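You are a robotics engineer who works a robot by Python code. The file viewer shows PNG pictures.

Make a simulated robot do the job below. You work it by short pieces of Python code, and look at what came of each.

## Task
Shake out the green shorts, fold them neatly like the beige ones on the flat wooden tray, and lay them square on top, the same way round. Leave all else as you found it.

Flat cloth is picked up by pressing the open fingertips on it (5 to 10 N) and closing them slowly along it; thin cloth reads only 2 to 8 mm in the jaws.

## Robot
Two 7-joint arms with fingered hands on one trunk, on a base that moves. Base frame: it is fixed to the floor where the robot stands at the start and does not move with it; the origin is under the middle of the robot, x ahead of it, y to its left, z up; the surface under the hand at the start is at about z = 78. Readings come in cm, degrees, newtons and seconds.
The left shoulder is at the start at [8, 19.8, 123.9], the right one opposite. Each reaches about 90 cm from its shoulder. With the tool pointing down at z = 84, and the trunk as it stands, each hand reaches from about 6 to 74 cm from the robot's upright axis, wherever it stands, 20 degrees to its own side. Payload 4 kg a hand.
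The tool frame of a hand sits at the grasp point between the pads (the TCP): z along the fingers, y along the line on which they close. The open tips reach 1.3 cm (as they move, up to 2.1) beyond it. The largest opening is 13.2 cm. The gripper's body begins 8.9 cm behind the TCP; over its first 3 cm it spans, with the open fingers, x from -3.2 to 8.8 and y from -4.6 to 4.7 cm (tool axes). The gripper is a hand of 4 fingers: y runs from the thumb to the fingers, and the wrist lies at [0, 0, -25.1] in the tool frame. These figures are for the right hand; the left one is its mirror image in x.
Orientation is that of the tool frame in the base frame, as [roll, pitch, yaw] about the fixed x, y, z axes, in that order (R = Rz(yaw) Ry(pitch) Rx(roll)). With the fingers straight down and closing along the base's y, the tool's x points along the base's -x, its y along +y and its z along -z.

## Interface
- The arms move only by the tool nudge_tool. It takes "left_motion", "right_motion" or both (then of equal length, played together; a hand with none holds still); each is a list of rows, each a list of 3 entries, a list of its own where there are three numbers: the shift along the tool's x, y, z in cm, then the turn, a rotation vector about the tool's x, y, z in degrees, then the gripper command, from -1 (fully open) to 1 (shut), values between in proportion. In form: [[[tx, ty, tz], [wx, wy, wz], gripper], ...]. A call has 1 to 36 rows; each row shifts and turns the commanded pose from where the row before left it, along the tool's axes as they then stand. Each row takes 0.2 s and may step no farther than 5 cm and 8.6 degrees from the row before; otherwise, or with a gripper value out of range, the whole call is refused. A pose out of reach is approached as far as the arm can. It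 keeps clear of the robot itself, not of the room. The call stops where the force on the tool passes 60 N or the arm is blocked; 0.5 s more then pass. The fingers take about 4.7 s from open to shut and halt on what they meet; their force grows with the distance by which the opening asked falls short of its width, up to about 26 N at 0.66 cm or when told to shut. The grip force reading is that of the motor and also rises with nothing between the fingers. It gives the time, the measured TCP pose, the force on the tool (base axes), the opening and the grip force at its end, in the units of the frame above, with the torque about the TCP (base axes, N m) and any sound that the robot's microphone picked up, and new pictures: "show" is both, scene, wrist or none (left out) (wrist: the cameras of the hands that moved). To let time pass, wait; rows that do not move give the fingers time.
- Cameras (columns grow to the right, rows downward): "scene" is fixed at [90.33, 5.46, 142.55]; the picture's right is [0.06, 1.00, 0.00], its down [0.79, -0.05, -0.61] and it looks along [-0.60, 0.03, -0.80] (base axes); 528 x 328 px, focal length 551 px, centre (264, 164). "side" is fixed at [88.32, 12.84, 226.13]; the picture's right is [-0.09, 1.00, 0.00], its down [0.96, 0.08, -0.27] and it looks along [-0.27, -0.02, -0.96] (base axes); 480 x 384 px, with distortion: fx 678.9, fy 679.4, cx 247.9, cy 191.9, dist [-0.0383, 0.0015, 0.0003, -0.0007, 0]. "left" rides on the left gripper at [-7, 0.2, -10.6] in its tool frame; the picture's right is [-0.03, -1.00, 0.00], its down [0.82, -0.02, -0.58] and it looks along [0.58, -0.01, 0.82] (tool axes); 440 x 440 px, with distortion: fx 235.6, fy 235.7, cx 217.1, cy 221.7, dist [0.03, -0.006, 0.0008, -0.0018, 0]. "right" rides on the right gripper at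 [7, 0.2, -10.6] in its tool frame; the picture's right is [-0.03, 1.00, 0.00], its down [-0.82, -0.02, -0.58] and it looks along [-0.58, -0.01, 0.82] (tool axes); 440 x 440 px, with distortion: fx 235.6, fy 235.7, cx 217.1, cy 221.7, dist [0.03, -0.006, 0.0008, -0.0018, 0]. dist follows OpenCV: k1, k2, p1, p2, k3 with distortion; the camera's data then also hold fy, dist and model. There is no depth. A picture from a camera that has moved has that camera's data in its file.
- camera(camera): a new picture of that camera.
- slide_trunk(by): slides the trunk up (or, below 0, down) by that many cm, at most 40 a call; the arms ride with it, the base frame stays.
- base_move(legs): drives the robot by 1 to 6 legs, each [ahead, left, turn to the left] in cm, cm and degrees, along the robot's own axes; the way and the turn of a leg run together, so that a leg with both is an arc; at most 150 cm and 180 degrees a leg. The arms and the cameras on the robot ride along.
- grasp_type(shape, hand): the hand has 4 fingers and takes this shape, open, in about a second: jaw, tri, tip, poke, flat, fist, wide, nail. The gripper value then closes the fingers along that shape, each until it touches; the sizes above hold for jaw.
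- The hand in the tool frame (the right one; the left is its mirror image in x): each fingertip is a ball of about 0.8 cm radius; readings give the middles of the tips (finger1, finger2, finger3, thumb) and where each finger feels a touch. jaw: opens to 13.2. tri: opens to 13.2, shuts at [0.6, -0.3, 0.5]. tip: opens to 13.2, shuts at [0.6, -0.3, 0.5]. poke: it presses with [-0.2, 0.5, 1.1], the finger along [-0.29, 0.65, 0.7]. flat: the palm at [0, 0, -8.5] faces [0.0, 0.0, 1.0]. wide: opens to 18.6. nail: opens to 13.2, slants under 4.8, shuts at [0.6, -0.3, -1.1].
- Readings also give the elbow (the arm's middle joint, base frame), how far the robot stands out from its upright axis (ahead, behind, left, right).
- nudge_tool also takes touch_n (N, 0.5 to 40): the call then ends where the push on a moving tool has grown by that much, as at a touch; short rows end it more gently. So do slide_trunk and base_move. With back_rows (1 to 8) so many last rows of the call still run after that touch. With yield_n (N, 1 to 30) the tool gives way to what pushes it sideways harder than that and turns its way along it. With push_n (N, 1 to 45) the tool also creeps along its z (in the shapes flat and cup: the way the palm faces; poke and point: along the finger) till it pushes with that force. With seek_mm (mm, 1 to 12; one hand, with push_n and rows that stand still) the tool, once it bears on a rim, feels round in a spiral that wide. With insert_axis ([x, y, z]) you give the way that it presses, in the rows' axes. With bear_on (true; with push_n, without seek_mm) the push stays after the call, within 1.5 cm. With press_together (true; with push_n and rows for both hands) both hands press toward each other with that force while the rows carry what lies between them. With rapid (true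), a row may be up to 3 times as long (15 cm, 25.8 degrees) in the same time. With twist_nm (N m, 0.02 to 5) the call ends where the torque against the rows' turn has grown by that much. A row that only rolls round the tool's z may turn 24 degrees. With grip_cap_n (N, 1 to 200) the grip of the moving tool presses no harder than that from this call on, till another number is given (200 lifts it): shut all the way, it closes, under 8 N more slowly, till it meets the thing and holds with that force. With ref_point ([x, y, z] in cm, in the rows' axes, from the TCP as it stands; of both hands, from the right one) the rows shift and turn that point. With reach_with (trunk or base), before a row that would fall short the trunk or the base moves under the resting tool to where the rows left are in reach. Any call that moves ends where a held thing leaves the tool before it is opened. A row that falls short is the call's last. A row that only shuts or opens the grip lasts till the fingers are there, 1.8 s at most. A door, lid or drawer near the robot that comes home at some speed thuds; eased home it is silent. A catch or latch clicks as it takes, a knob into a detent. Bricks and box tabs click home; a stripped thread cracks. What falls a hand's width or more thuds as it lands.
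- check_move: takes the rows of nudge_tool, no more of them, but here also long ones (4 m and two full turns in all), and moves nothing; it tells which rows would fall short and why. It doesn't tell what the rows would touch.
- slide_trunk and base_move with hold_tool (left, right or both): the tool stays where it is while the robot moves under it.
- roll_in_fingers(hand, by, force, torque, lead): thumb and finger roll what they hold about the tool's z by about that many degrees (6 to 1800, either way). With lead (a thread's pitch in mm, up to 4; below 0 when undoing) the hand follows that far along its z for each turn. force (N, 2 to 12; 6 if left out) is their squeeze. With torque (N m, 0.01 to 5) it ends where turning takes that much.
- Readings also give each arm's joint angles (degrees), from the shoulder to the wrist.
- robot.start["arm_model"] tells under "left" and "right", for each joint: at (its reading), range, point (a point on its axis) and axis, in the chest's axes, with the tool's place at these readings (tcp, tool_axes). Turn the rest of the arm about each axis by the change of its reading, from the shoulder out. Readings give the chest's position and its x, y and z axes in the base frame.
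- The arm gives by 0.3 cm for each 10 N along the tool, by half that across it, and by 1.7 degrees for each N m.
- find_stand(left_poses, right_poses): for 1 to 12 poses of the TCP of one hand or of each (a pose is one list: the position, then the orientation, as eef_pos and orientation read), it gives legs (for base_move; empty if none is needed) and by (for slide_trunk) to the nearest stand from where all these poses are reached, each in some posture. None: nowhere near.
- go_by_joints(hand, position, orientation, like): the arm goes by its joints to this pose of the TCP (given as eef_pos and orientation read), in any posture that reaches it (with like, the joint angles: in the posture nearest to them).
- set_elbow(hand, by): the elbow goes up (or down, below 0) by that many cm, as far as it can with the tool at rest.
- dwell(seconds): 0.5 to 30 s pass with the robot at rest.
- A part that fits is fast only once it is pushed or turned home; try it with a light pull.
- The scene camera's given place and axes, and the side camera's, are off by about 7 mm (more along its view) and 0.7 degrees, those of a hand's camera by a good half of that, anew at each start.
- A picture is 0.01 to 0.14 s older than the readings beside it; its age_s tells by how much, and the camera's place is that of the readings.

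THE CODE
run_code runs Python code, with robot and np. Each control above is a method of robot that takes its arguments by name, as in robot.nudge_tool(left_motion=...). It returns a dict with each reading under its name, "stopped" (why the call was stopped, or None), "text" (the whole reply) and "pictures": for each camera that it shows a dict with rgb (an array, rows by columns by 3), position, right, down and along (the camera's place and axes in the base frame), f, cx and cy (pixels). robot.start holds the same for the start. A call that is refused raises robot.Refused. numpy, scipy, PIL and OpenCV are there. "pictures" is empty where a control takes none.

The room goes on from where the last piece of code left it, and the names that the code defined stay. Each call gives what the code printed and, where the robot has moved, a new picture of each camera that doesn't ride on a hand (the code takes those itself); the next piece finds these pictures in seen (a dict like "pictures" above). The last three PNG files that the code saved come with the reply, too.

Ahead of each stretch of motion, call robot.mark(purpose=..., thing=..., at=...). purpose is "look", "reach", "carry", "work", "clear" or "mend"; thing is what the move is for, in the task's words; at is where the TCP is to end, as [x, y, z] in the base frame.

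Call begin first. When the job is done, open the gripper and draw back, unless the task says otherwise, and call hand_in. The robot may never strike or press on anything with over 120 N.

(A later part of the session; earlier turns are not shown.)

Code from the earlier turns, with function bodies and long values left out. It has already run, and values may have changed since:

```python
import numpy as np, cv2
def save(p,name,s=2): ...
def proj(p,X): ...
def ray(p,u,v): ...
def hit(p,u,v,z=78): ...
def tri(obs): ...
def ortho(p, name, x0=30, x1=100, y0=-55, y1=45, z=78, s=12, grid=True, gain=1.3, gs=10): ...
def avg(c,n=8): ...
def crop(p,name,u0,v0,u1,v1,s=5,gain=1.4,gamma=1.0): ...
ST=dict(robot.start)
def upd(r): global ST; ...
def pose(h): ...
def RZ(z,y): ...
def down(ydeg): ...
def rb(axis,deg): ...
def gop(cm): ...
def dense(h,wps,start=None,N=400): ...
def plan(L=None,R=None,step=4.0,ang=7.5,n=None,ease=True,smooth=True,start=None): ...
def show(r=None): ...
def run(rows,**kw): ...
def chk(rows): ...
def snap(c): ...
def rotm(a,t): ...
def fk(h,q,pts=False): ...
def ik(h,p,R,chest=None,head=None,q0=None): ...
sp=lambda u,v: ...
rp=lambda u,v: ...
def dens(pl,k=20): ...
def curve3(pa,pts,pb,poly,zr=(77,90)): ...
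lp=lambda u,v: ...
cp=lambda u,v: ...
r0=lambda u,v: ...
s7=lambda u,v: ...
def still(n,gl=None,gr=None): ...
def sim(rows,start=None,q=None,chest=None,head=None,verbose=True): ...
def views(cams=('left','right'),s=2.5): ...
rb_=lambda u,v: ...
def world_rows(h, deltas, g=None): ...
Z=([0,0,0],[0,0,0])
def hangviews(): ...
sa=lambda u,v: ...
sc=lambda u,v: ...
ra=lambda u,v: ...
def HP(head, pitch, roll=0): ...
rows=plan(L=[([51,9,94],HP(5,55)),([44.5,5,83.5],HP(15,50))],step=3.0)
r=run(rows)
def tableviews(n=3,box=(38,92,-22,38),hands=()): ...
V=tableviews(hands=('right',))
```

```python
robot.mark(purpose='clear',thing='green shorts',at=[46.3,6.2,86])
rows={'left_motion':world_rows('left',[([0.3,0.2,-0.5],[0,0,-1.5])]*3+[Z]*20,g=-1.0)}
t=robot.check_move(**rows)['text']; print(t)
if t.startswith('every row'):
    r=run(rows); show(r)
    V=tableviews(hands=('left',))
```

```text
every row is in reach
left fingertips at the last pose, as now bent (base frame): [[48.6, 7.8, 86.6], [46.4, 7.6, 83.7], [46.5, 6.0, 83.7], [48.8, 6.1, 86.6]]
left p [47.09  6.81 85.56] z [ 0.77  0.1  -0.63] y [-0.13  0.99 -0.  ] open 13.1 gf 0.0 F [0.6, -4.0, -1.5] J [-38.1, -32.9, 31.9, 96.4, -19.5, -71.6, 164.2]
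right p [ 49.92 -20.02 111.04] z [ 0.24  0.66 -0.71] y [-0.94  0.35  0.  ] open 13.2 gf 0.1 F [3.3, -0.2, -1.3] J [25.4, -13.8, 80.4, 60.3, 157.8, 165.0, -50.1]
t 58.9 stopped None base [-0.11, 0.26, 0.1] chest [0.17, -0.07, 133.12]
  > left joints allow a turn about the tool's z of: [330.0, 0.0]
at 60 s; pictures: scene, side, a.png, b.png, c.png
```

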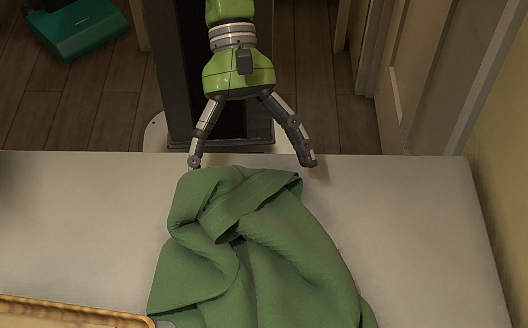

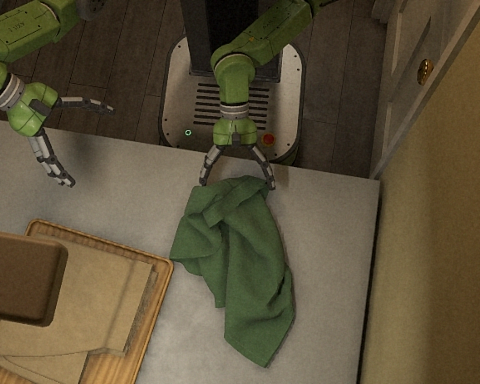

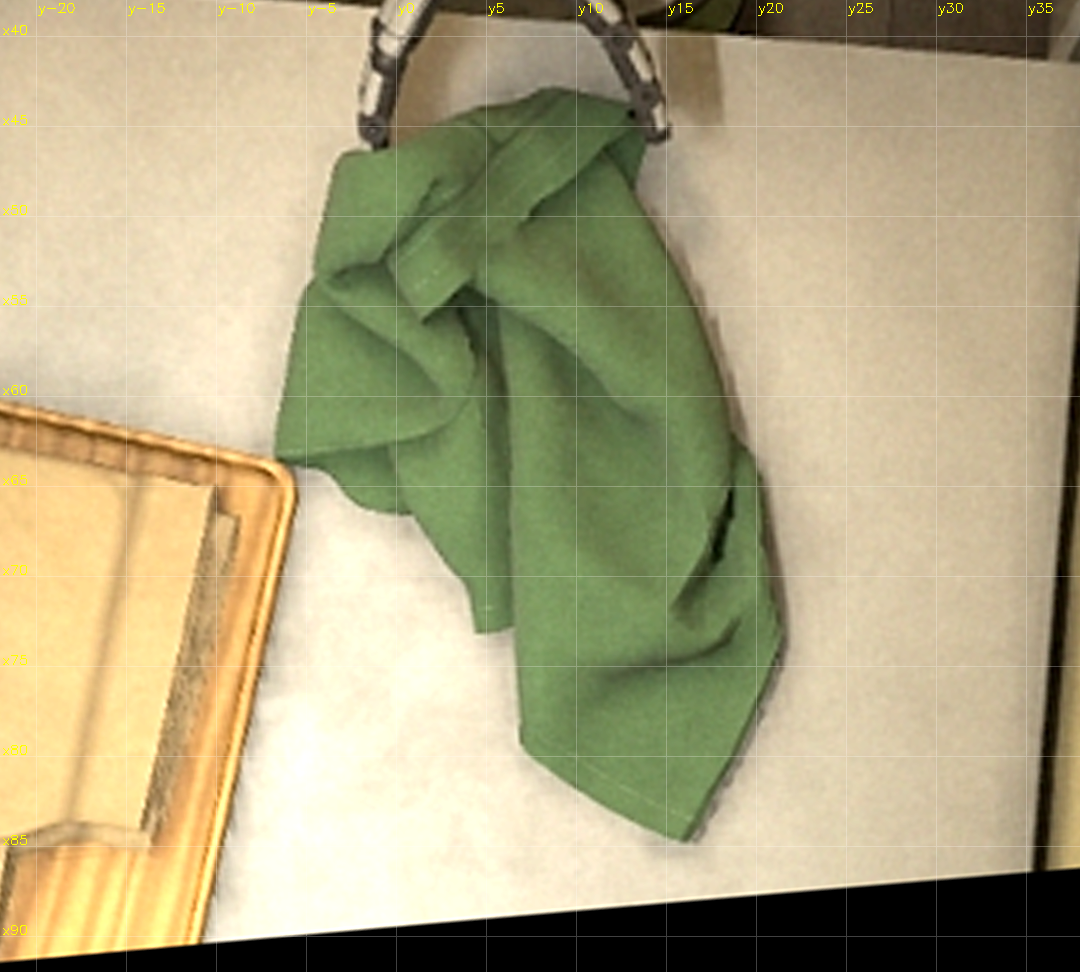

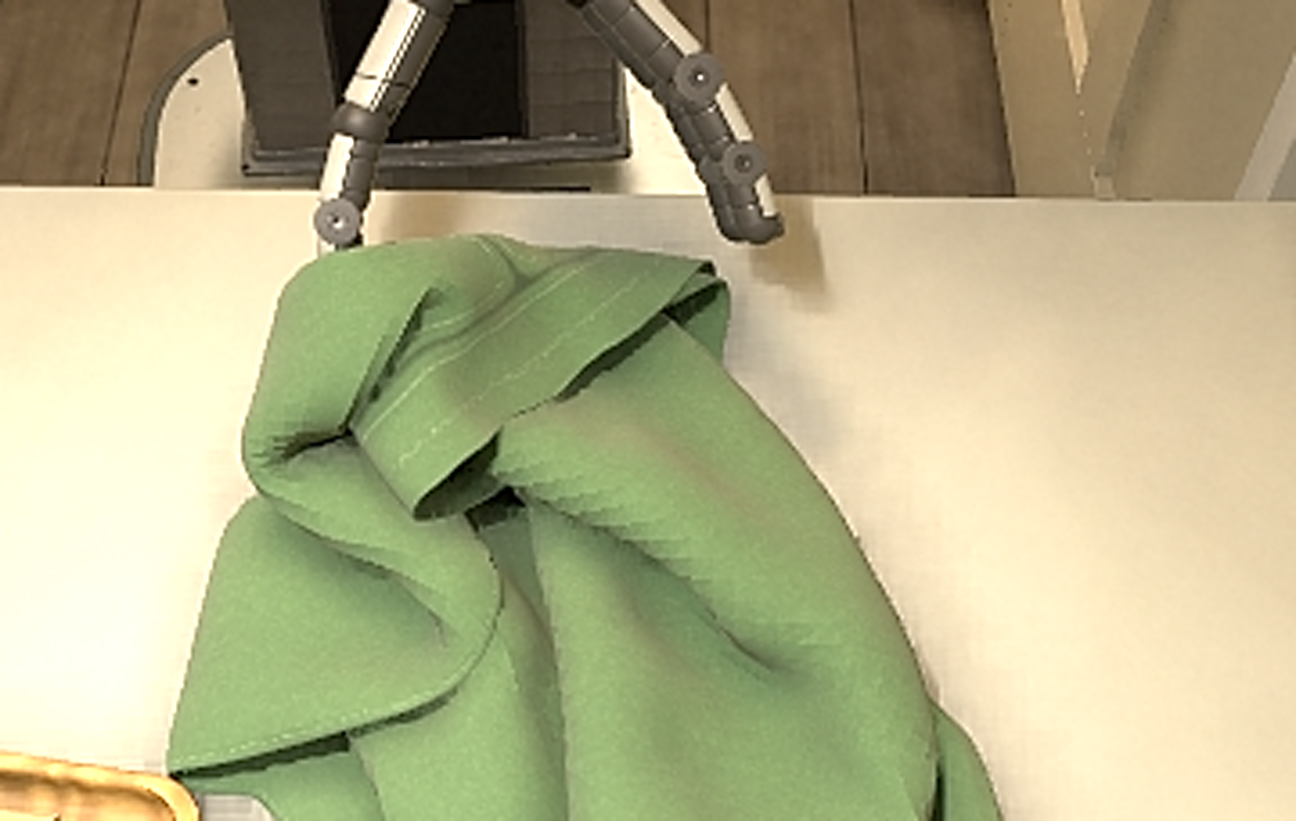

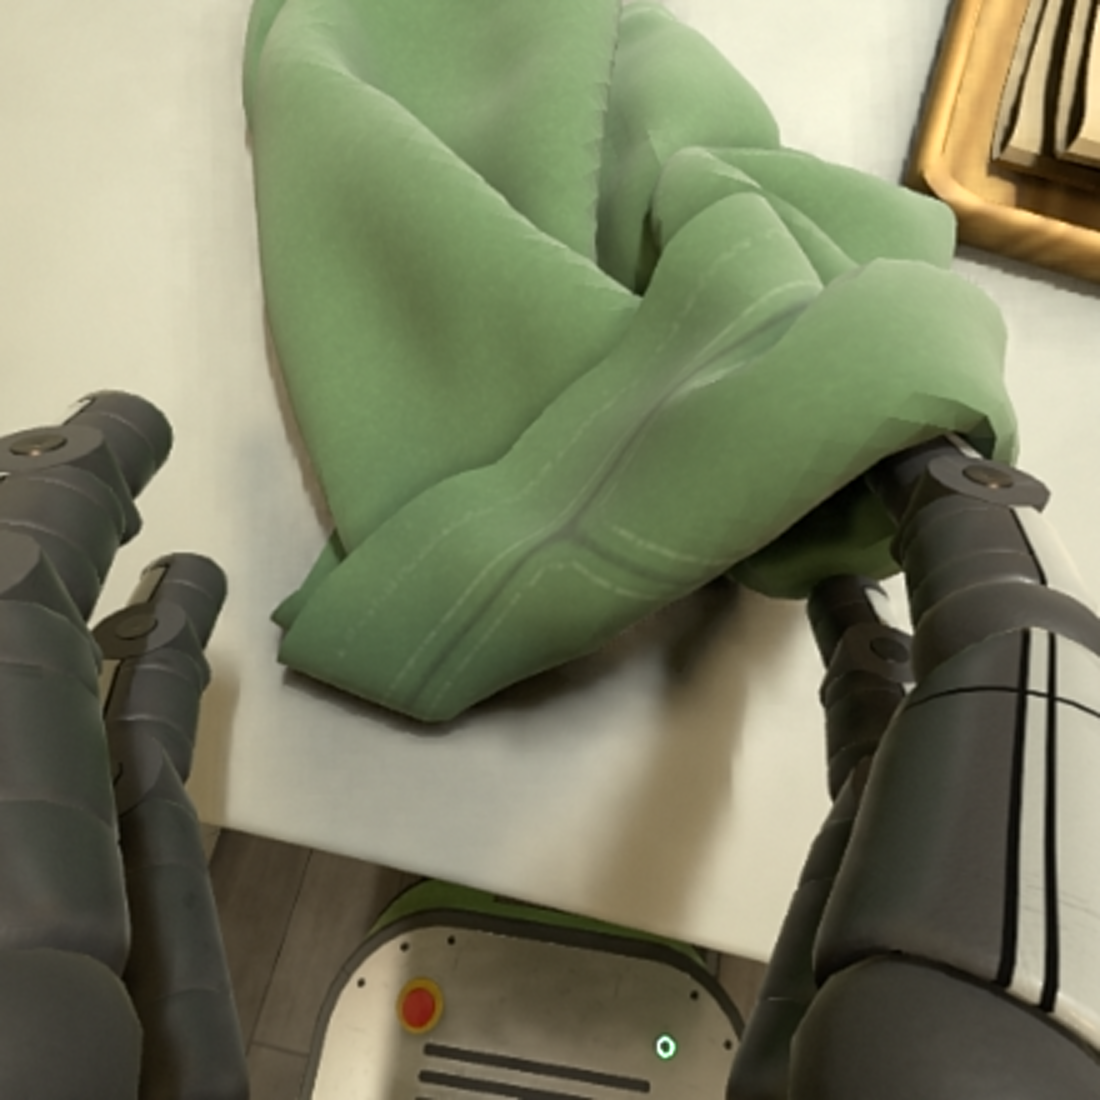

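```python
sc=lambda u,v:(V['scene'],100+u/3.6-.36,100+v/3.6-.36)
la=lambda u,v:(V['left'],u/2.5-.3,v/2.5-.3)
def so(p,col,row,box=(38,92,-22,38),s=18,z=79):
    u,v=proj(p,[box[0]+row/s,box[2]+col/s,z]); return (p,u,v)
print('fold top edge',tri([sc(415,517),la(762,194),so(V['side'],424,322)]))
print('fold seam',tri([sc(352,432),la(822,290),so(V['side'],388,260)]))
print('T',tri([sc(520,288),la(572,532)]))
print('edge mid',tri([sc(556,400),la(497,462),so(V['side'],527,222)]))
print('edge/ridge',tri([sc(498,432),la(642,298)]))
print('left fold',tri([sc(712,262),la(279,660)]))
print('left low corner',tri([sc(725,283),la(272,618)]))
print('ridge nose',tri([sc(428,290),la(880,260)]))
```

```text
fold top edge (array([57.64923556,  1.9603216 , 84.87260374]), [0.5740783226626381, 0.45524989803240395, 0.46082004947707755])
fold seam (array([54.50081194,  0.09557096, 85.14518142]), [0.7481528177826532, 0.7398512550029903, 0.5458238298178941])
T (array([47.93164471,  5.73923534, 83.4354143 ]), [0.46790555237816095, 0.4679055523781618])
edge mid (array([50.83849975,  7.4967967 , 80.70865207]), [1.1121800189861952, 1.2587477367881668, 0.17181136723423276])
edge/ridge (array([54.55347153,  4.76105168, 84.22890615]), [0.45761560533129797, 0.4576156053312991])
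left fold (array([44.11990818, 13.44460917, 79.86150482]), [0.6769359038023212, 0.6769359038023114])
left low corner (array([45.27585883, 13.85873135, 80.0466736 ]), [0.7064716354211679, 0.706471635421167])
ridge nose (array([51.81347877,  1.97702311, 89.18486031]), [0.29017740761222915, 0.29017740761223326])
at 60 s; pictures: none, as the robot has not moved
```

```python
def go(rows,mark=None,force=False,**kw):
    n=len(next(iter(rows.values())))
    t=robot.check_move(**{k:v[:36] for k,v in rows.items()})['text']
    if not t.startswith('every row') and not force:
        print('NOT RUN',n,t); return None
    if mark: robot.mark(purpose=mark[0],thing=mark[1],at=[float(x) for x in mark[2]])
    r=run(rows,**kw); show(r); return r
Lw=[([41,6,91],HP(0,50)),([42,14,99],HP(-15,50,85)),([43,18,104],HP(-30,55,170))]
Rw=[([51,-18,108],HP(55,40)),([53,-8,102],HP(5,12)),([54.5,1.5,94],down(49),gop(7))]
rows=plan(L=Lw,R=Rw,ang=8.3)
sim(rows); chk(rows)
```

```text
left end q [  27.  -39.   38.  128.   78. -108.  -88.] bad []
right end q [-25.  20.  34.  59. 119. 149.  95.] bad []
27 rows: left hand would fall short: row 18, 19, 20, 21, 22, 23, 24, 25, 26, 27 (row 18: the arm would meet the robot's body; short by 0.3 cm and 3.0 degrees; another posture of the arm reaches the last pose; with reach_with the robot looks for a place from which the rows are in reach)
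left fingertips at the last pose, as now bent (base frame): [[39.3, 11.3, 103.3], [41.3, 10.8, 106.2], [47.3, 24.2, 104.1], [45.3, 24.7, 101.2]]
right fingertips at the last pose, as now bent (base frame): [[57.9, 8.4, 93.6], [60.7, 6.1, 93.6], [51.0, -5.2, 93.6], [48.3, -2.8, 93.6]]
at 63 s; pictures: scene, side
```

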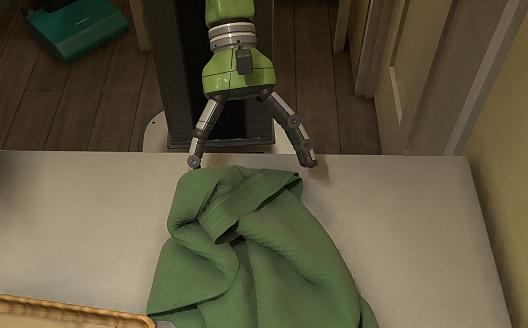

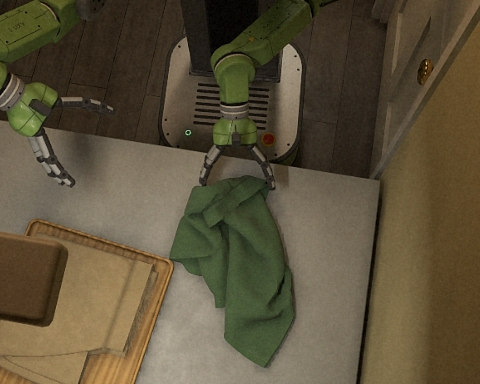

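```python
Lw=[([41.5,6.3,90.5],HP(0,50)),([46,16,98],HP(-10,48,85),gop(10)),([52,22,102],HP(-18,48,172),gop(10))]
Rw=[([51,-18,108],HP(55,40)),([53,-9,102],HP(5,12)),([54.5,1.5,94],down(49),gop(7))]
rows=plan(L=Lw,R=Rw,ang=8.3)
r=go(rows,('reach','green shorts',[54.5,1.5,94]))
if r:
    V={c:avg(c,2) for c in ('side','scene','left','right')}
    crop(V['left'],'a.png',0,0,440,440,2.5,1.4,0.9); crop(V['right'],'b.png',0,0,440,440,2.5,1.3,0.9)
```

```text
left p [ 51.93  21.99 102.03] z [ 0.71 -0.23 -0.67] y [-0.22 -0.97  0.11] open 9.8 gf 0.1 F [0.2, -3.9, -0.7] J [17.1, -26.1, 43.0, 111.5, 58.2, -104.3, -76.0]
right p [54.44  1.58 94.13] z [ 0. -0. -1.] y [0.65 0.76 0.  ] open 6.99 gf 0.0 F [2.1, 0.9, 0.5] J [-24.7, 18.5, 38.3, 56.4, 119.3, 148.6, 94.9]
t 69.2 stopped None base [-0.11, 0.26, 0.1] chest [0.26, 0.1, 132.83]
  > left joints allow a turn about the tool's z of: [100.0, -170.0]
  > right joints allow a turn about the tool's z of: [90.0, -290.0]
at 69 s; pictures: scene, side, a.png, b.png
```

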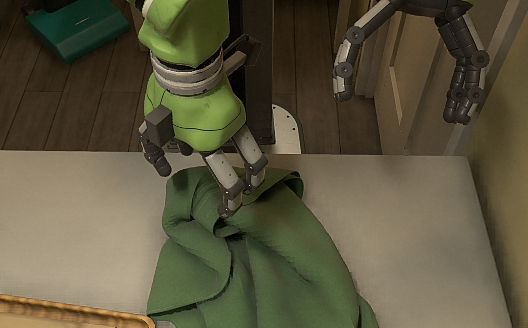

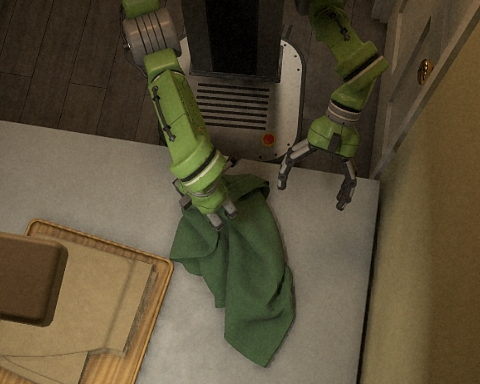

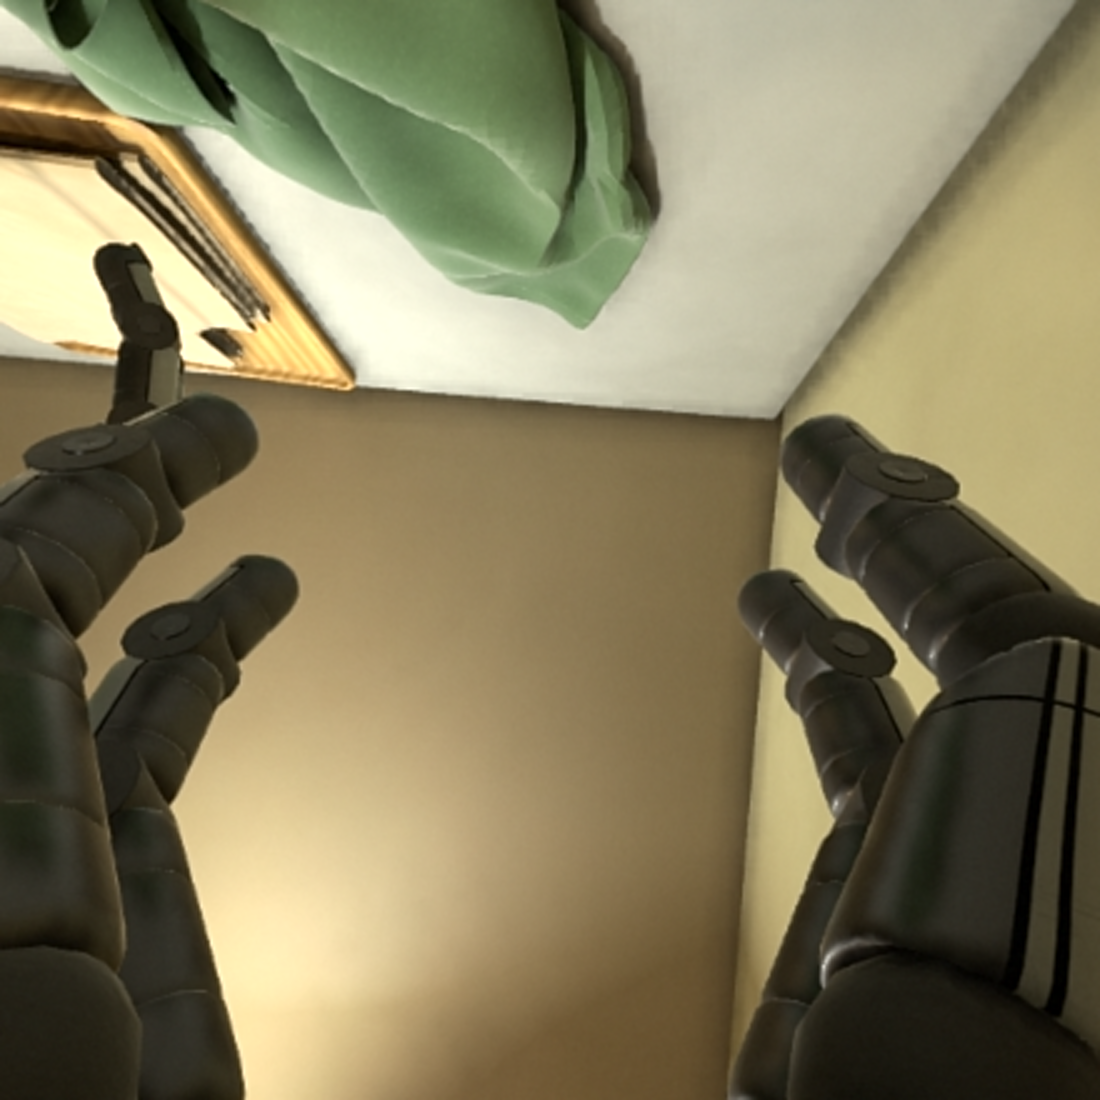

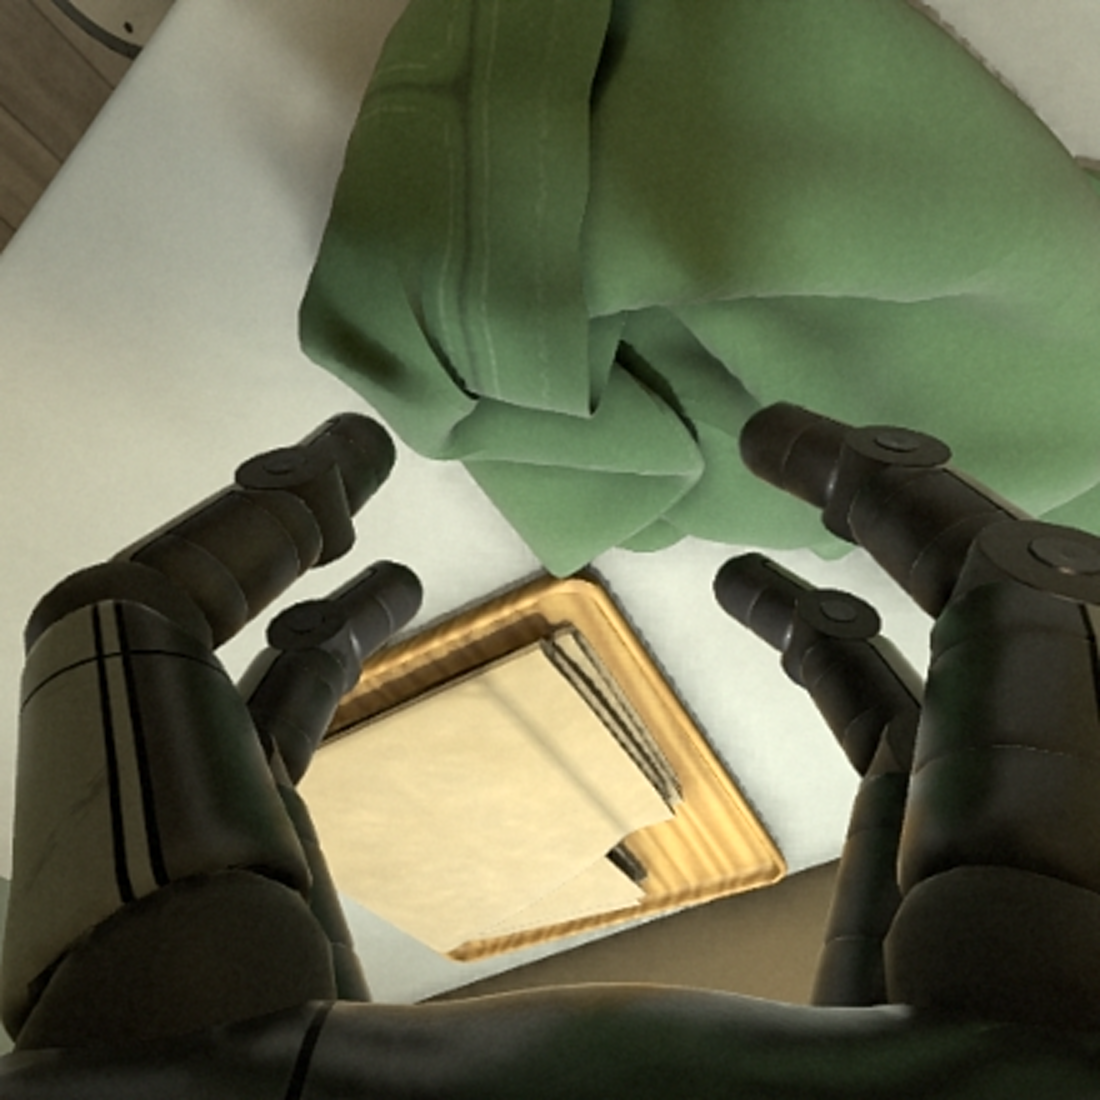

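```python
ra=lambda u,v:(V['right'],u/2.5-.3,v/2.5-.3)
la=lambda u,v:(V['left'],u/2.5-.3,v/2.5-.3)
print(tri([ra(592,415),la(66,48)]))
print(tri([ra(592,415),(V['scene'],215.5,243.5)]))
print('knee',tri([ra(703,462),la(230,118)]))
print('beige waist corner',tri([ra(672,818),la(253,329)]), tri([ra(540,645),la(95,160)]))
for z in (83,84,85): print(z,[hit(*ra(*q),z).round(1) for q in [(592,415),(470,398),(586,300),(462,290),(585,200),(465,200)]])
```

```text
(array([55.34391161,  2.04123117, 85.76121467]), [0.6568553185745434, 0.6568553185745472])
(array([56.98760094,  1.55276783, 82.91528911]), [0.12379518231371375, 0.12379518231371103])
knee (array([60.75615272,  3.61207065, 83.35213318]), [0.5548219754480038, 0.5548219754479861])
beige waist corner (array([ 82.96515431, -13.04585246,  81.6669369 ]), [0.5519796237601619, 0.5519796237601663]) (array([65.37047505, -9.45282419, 80.98532393]), [0.6280147059478404, 0.6280147059478595])
83 [array([57. ,  1.7, 83. ]), array([53.3, -1.3, 83. ]), array([53.6,  4.2, 83. ]), array([50.5,  1.2, 83. ]), array([51.4,  6. , 83. ]), array([48.8,  3.2, 83. ])]
84 [array([56.6,  1.9, 84. ]), array([53.1, -1. , 84. ]), array([53.4,  4.3, 84. ]), array([50.5,  1.5, 84. ]), array([51.3,  6. , 84. ]), array([48.8,  3.4, 84. ])]
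85 [array([56.3,  2.1, 85. ]), array([53. , -0.6, 85. ]), array([53.2,  4.4, 85. ]), array([50.4,  1.7, 85. ]), array([51.2,  6. , 85. ]), array([48.9,  3.5, 85. ])]
at 69 s; pictures: none, as the robot has not moved
```

```python
rows=plan(R=[([53.2,1.6,88],down(52),gop(6)),([53.1,1.6,84.2],down(52),gop(6))],step=2.2)
rows['right_motion']+=still(12,gr=1.0)['right_motion']
r=go(rows,('reach','green shorts',[53.1,1.6,84.2]))
V={c:avg(c,2) for c in ('right',)}
crop(V['right'],'b.png',0,0,440,440,2.5,1.5,0.8)
```

```text
left p [ 51.93  21.98 102.03] z [ 0.71 -0.23 -0.67] y [-0.22 -0.97  0.11] open 9.8 gf 0.0 F [0.4, -3.0, -0.6] J [17.1, -27.0, 43.4, 110.7, 57.4, -102.6, -77.4]
right p [53.13  1.65 84.15] z [-0.  0. -1.] y [0.62 0.79 0.  ] open 0.0 gf 26.0 F [2.3, 0.7, -1.0] J [-25.2, 18.5, 22.7, 59.6, 136.1, 125.5, 109.2]
t 76.1 stopped None base [-0.11, 0.26, 0.1] chest [0.25, 0.1, 133.43]
  > right joints allow a turn about the tool's z of: [60.0, -290.0]
at 76 s; pictures: scene, side, b.png
```

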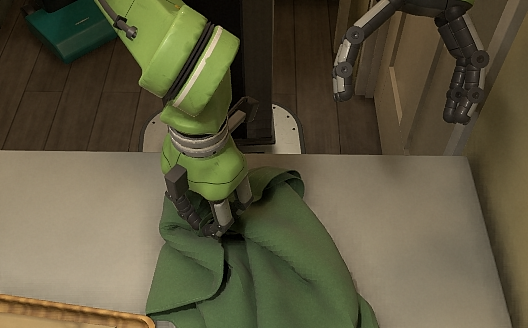

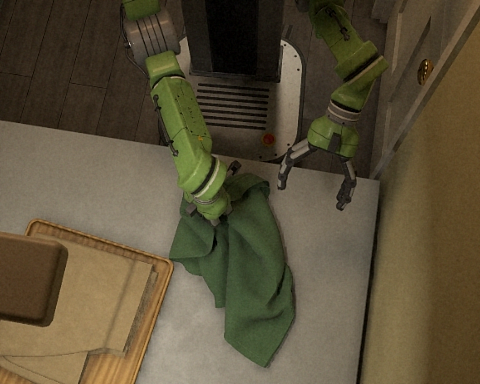

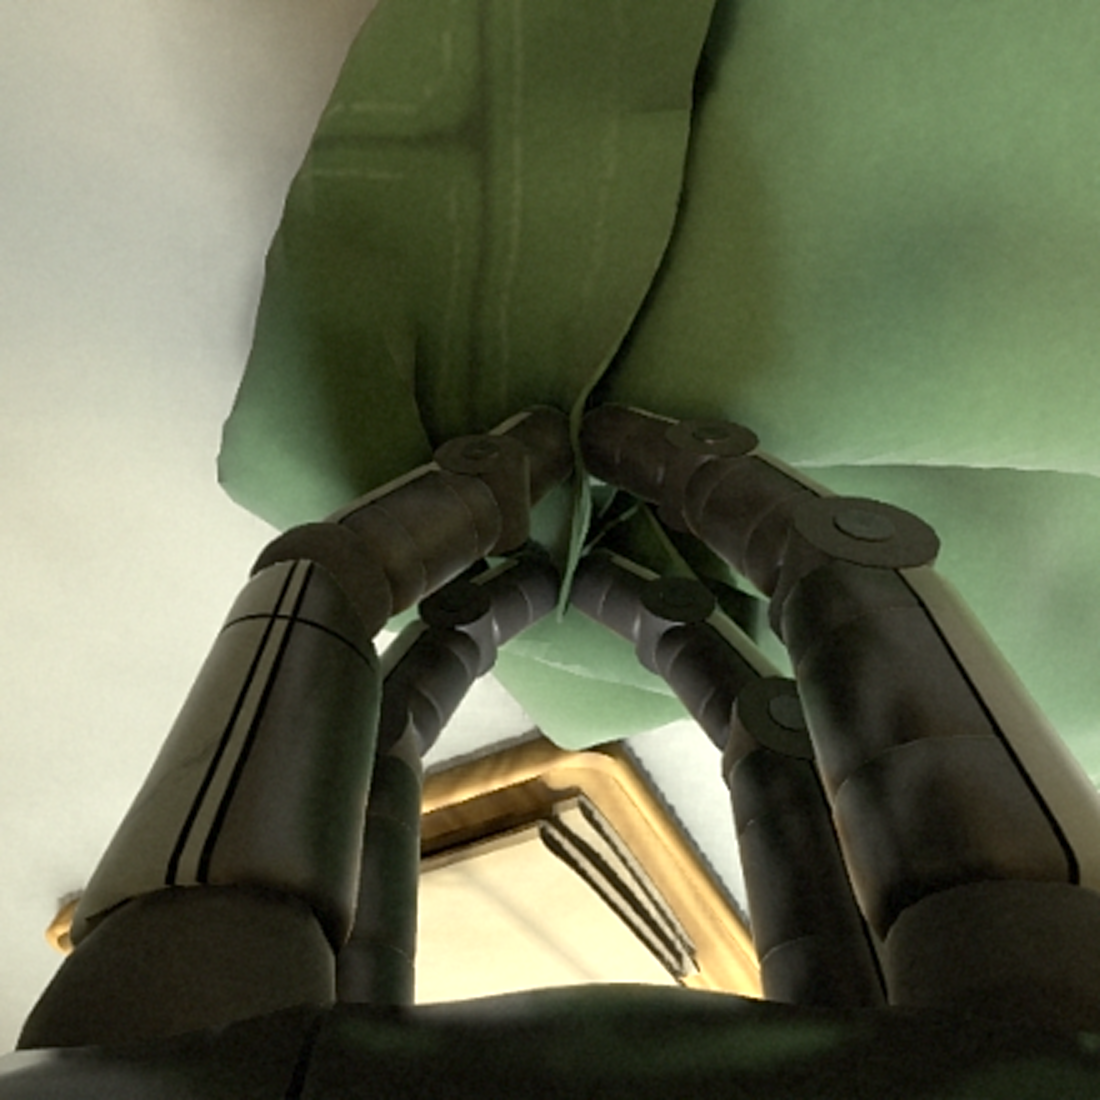

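```python
Rw=[([53.5,1.6,96],HP(-25,10)),([56,1,132],HP(22,60))]
Lw=[([52,22,102],None),([46,18,104],HP(-48,58,180),gop(10))]
rows=plan(L=Lw,R=Rw,step=3.5)
sim(rows)
r=go(rows,('work','green shorts',[56,1,132]))
def hv(cam='left'):
    V={c:snap(c) for c in ('side','right','scene','left')}
    crop(V['side'],'a.png',110,80,320,300,5,2.0,0.9)
    q=dict(V[cam]); q['rgb']=np.asarray(q['rgb'])[::-1,::-1]
    crop(q,'b.png',0,0,440,440,2.5,1.5,0.9)
    crop(V['scene'],'c.png',60,0,460,328,3,1.9,0.9)
    return V
if r:
    upd(robot.dwell(seconds=1.0)); V=hv('left')
```

```text
left end q [  31.  -28.   44.  108.  100. -123. -103.] bad []
right end q [-24.   4.  72.  88. 130. 131.  43.] bad []
left p [ 45.99  18.02 103.97] z [ 0.57 -0.63 -0.53] y [-0.74 -0.67 -0.  ] open 9.8 gf 0.1 F [0.6, -1.0, 0.5] J [30.9, -28.0, 43.1, 108.5, 99.9, -122.7, -103.7]
right p [ 55.75   1.06 132.03] z [ 0.8   0.32 -0.5 ] y [-0.38  0.93 -0.  ] open 0.0 gf 25.4 F [3.9, 0.8, -3.3] J [-24.7, 5.3, 70.1, 89.6, 128.6, 132.8, 41.7]
t 80.5 stopped None base [-0.11, 0.26, 0.1] chest [0.25, 0.09, 133.59]
  > left joints allow a turn about the tool's z of: [70.0, -110.0]
  > right joints allow a turn about the tool's z of: [150.0, -220.0]
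at 82 s; pictures: scene, side, a.png, b.png, c.png
```

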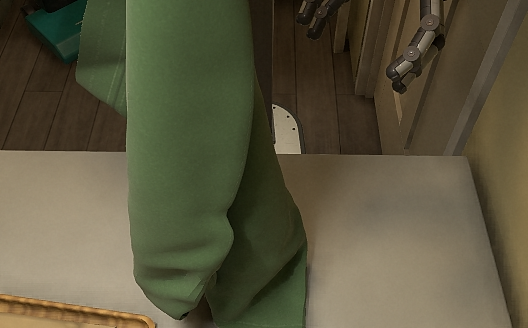

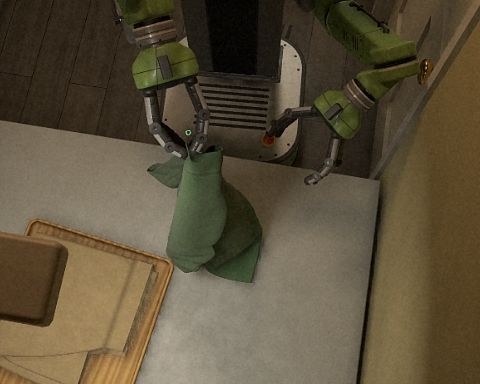

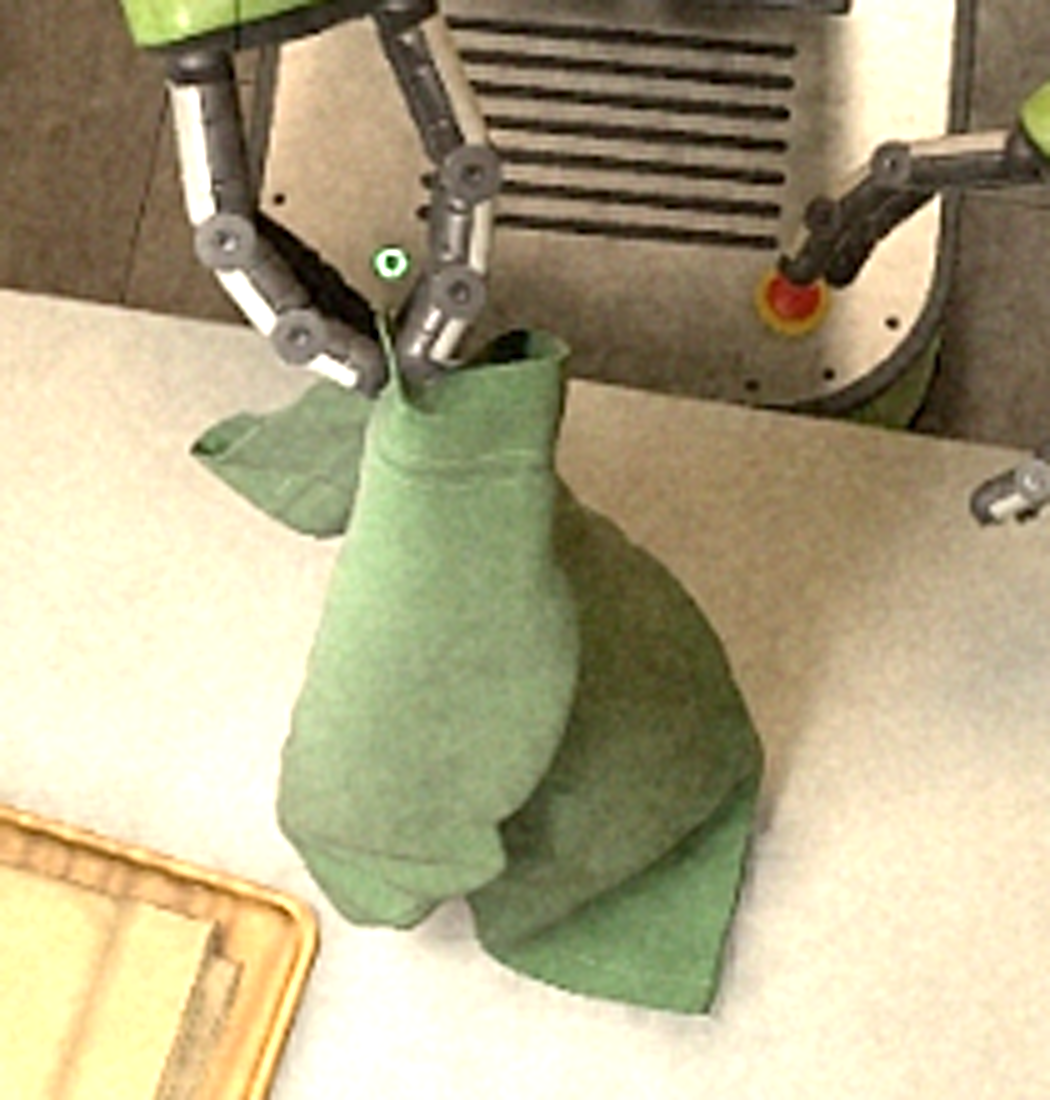

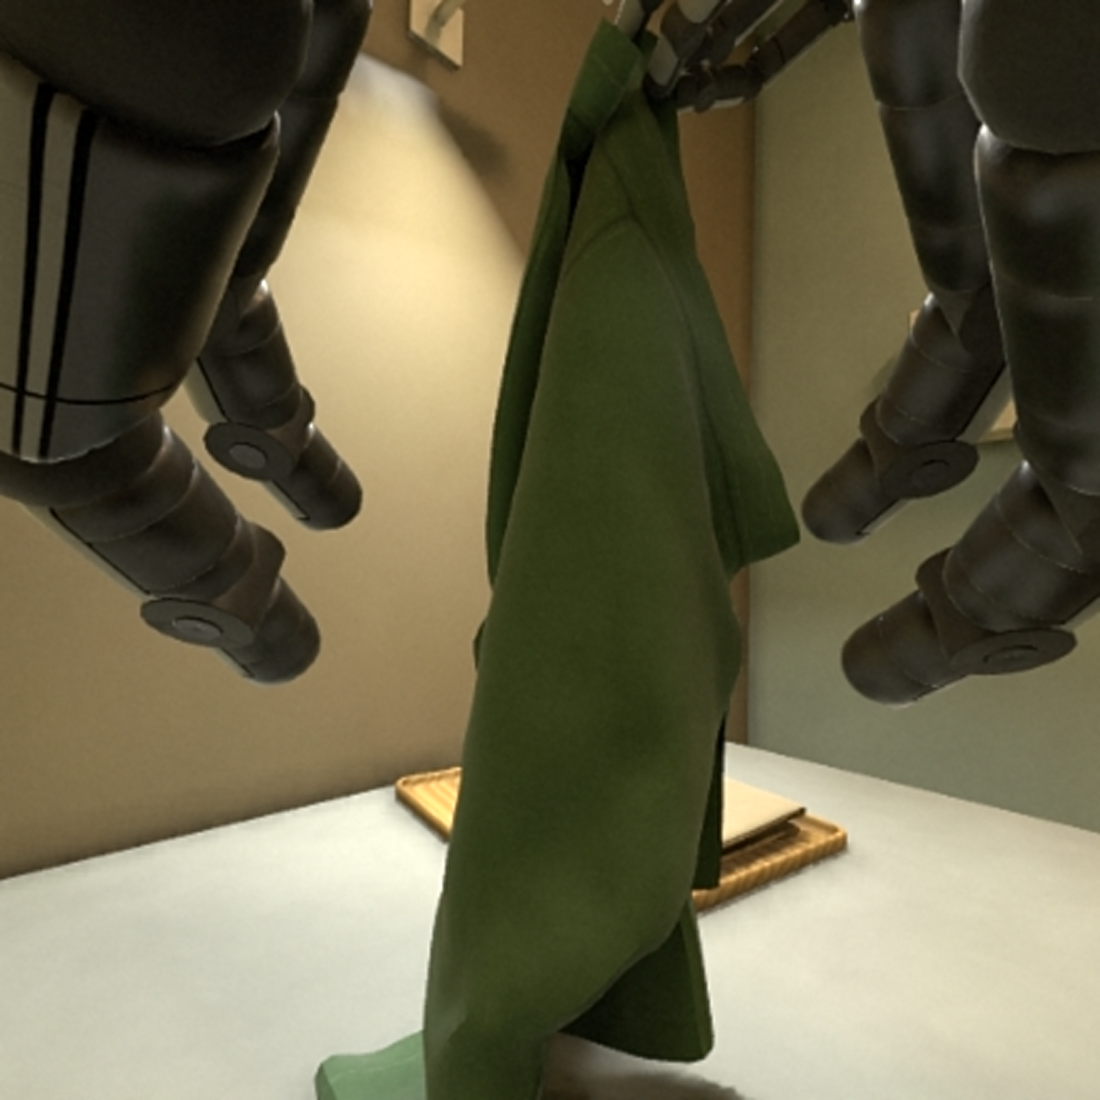

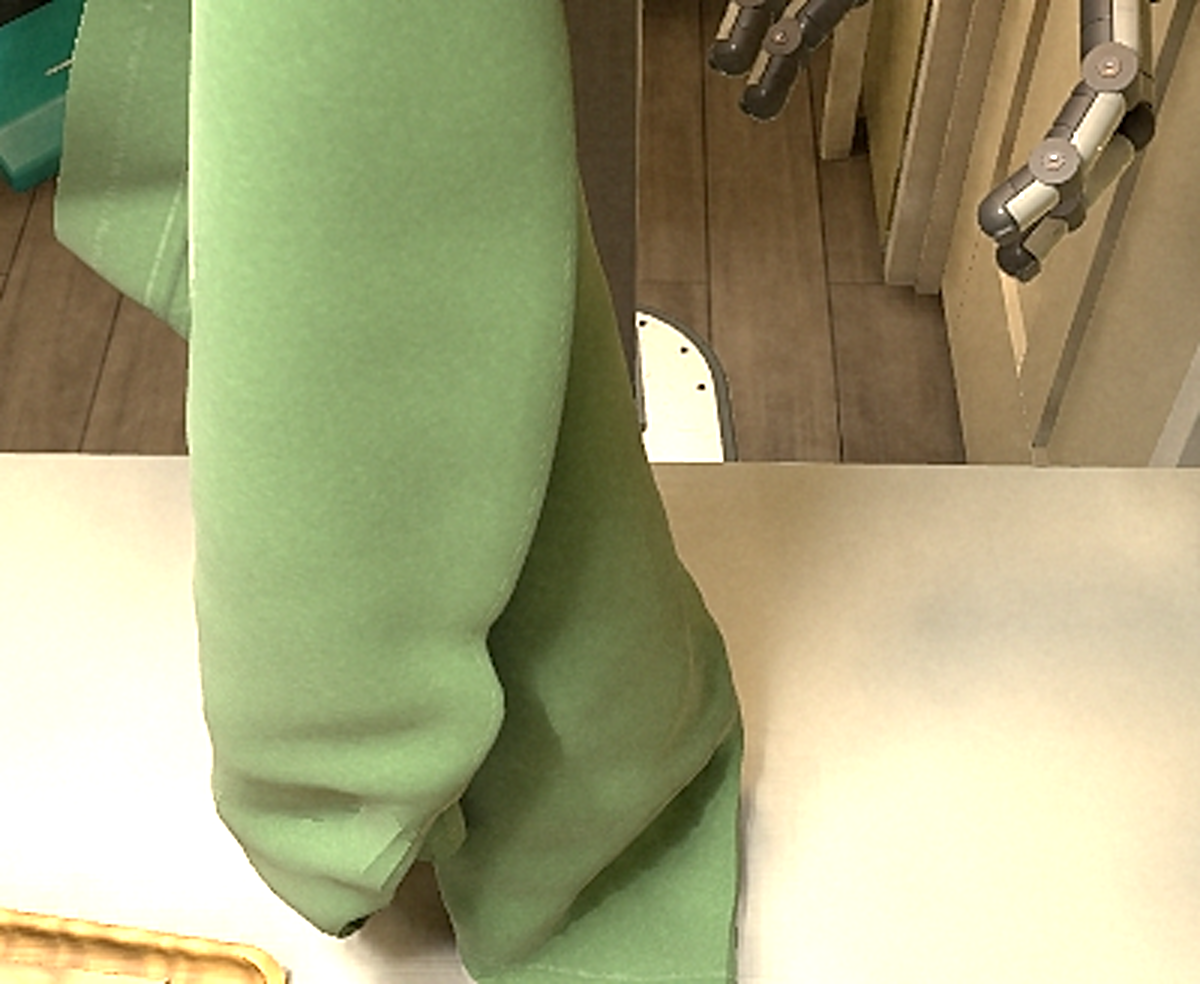

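```python
Rw=[([55,-3,136],HP(12,62,100))]
rows=plan(R=Rw,step=3.5,ang=7.5)
sim(rows)
r=go(rows,('work','green shorts',[55,-3,136]))
if r:
    upd(robot.dwell(seconds=1.0)); V=hv('left')
```

```text
right end q [-26.  17.  61.  98. 104. 151. 128.] bad []
left p [ 45.99  18.02 103.98] z [ 0.57 -0.63 -0.53] y [-0.74 -0.67 -0.  ] open 9.8 gf 0.0 F [0.5, -1.0, 0.4] J [30.9, -28.0, 43.1, 108.5, 99.9, -122.7, -103.7]
right p [ 54.94  -2.99 135.96] z [ 0.87  0.19 -0.46] y [ 0.48 -0.07  0.87] open 0.0 gf 26.0 F [2.5, 1.2, -2.0] J [-25.7, 17.5, 59.9, 99.2, 103.6, 151.7, 127.7]
t 87.7 stopped None base [-0.11, 0.26, 0.1] chest [0.25, 0.08, 133.59]
  > right joints allow a turn about the tool's z of: [50.0, -320.0]
at 90 s; pictures: scene, side, a.png, b.png, c.png
```

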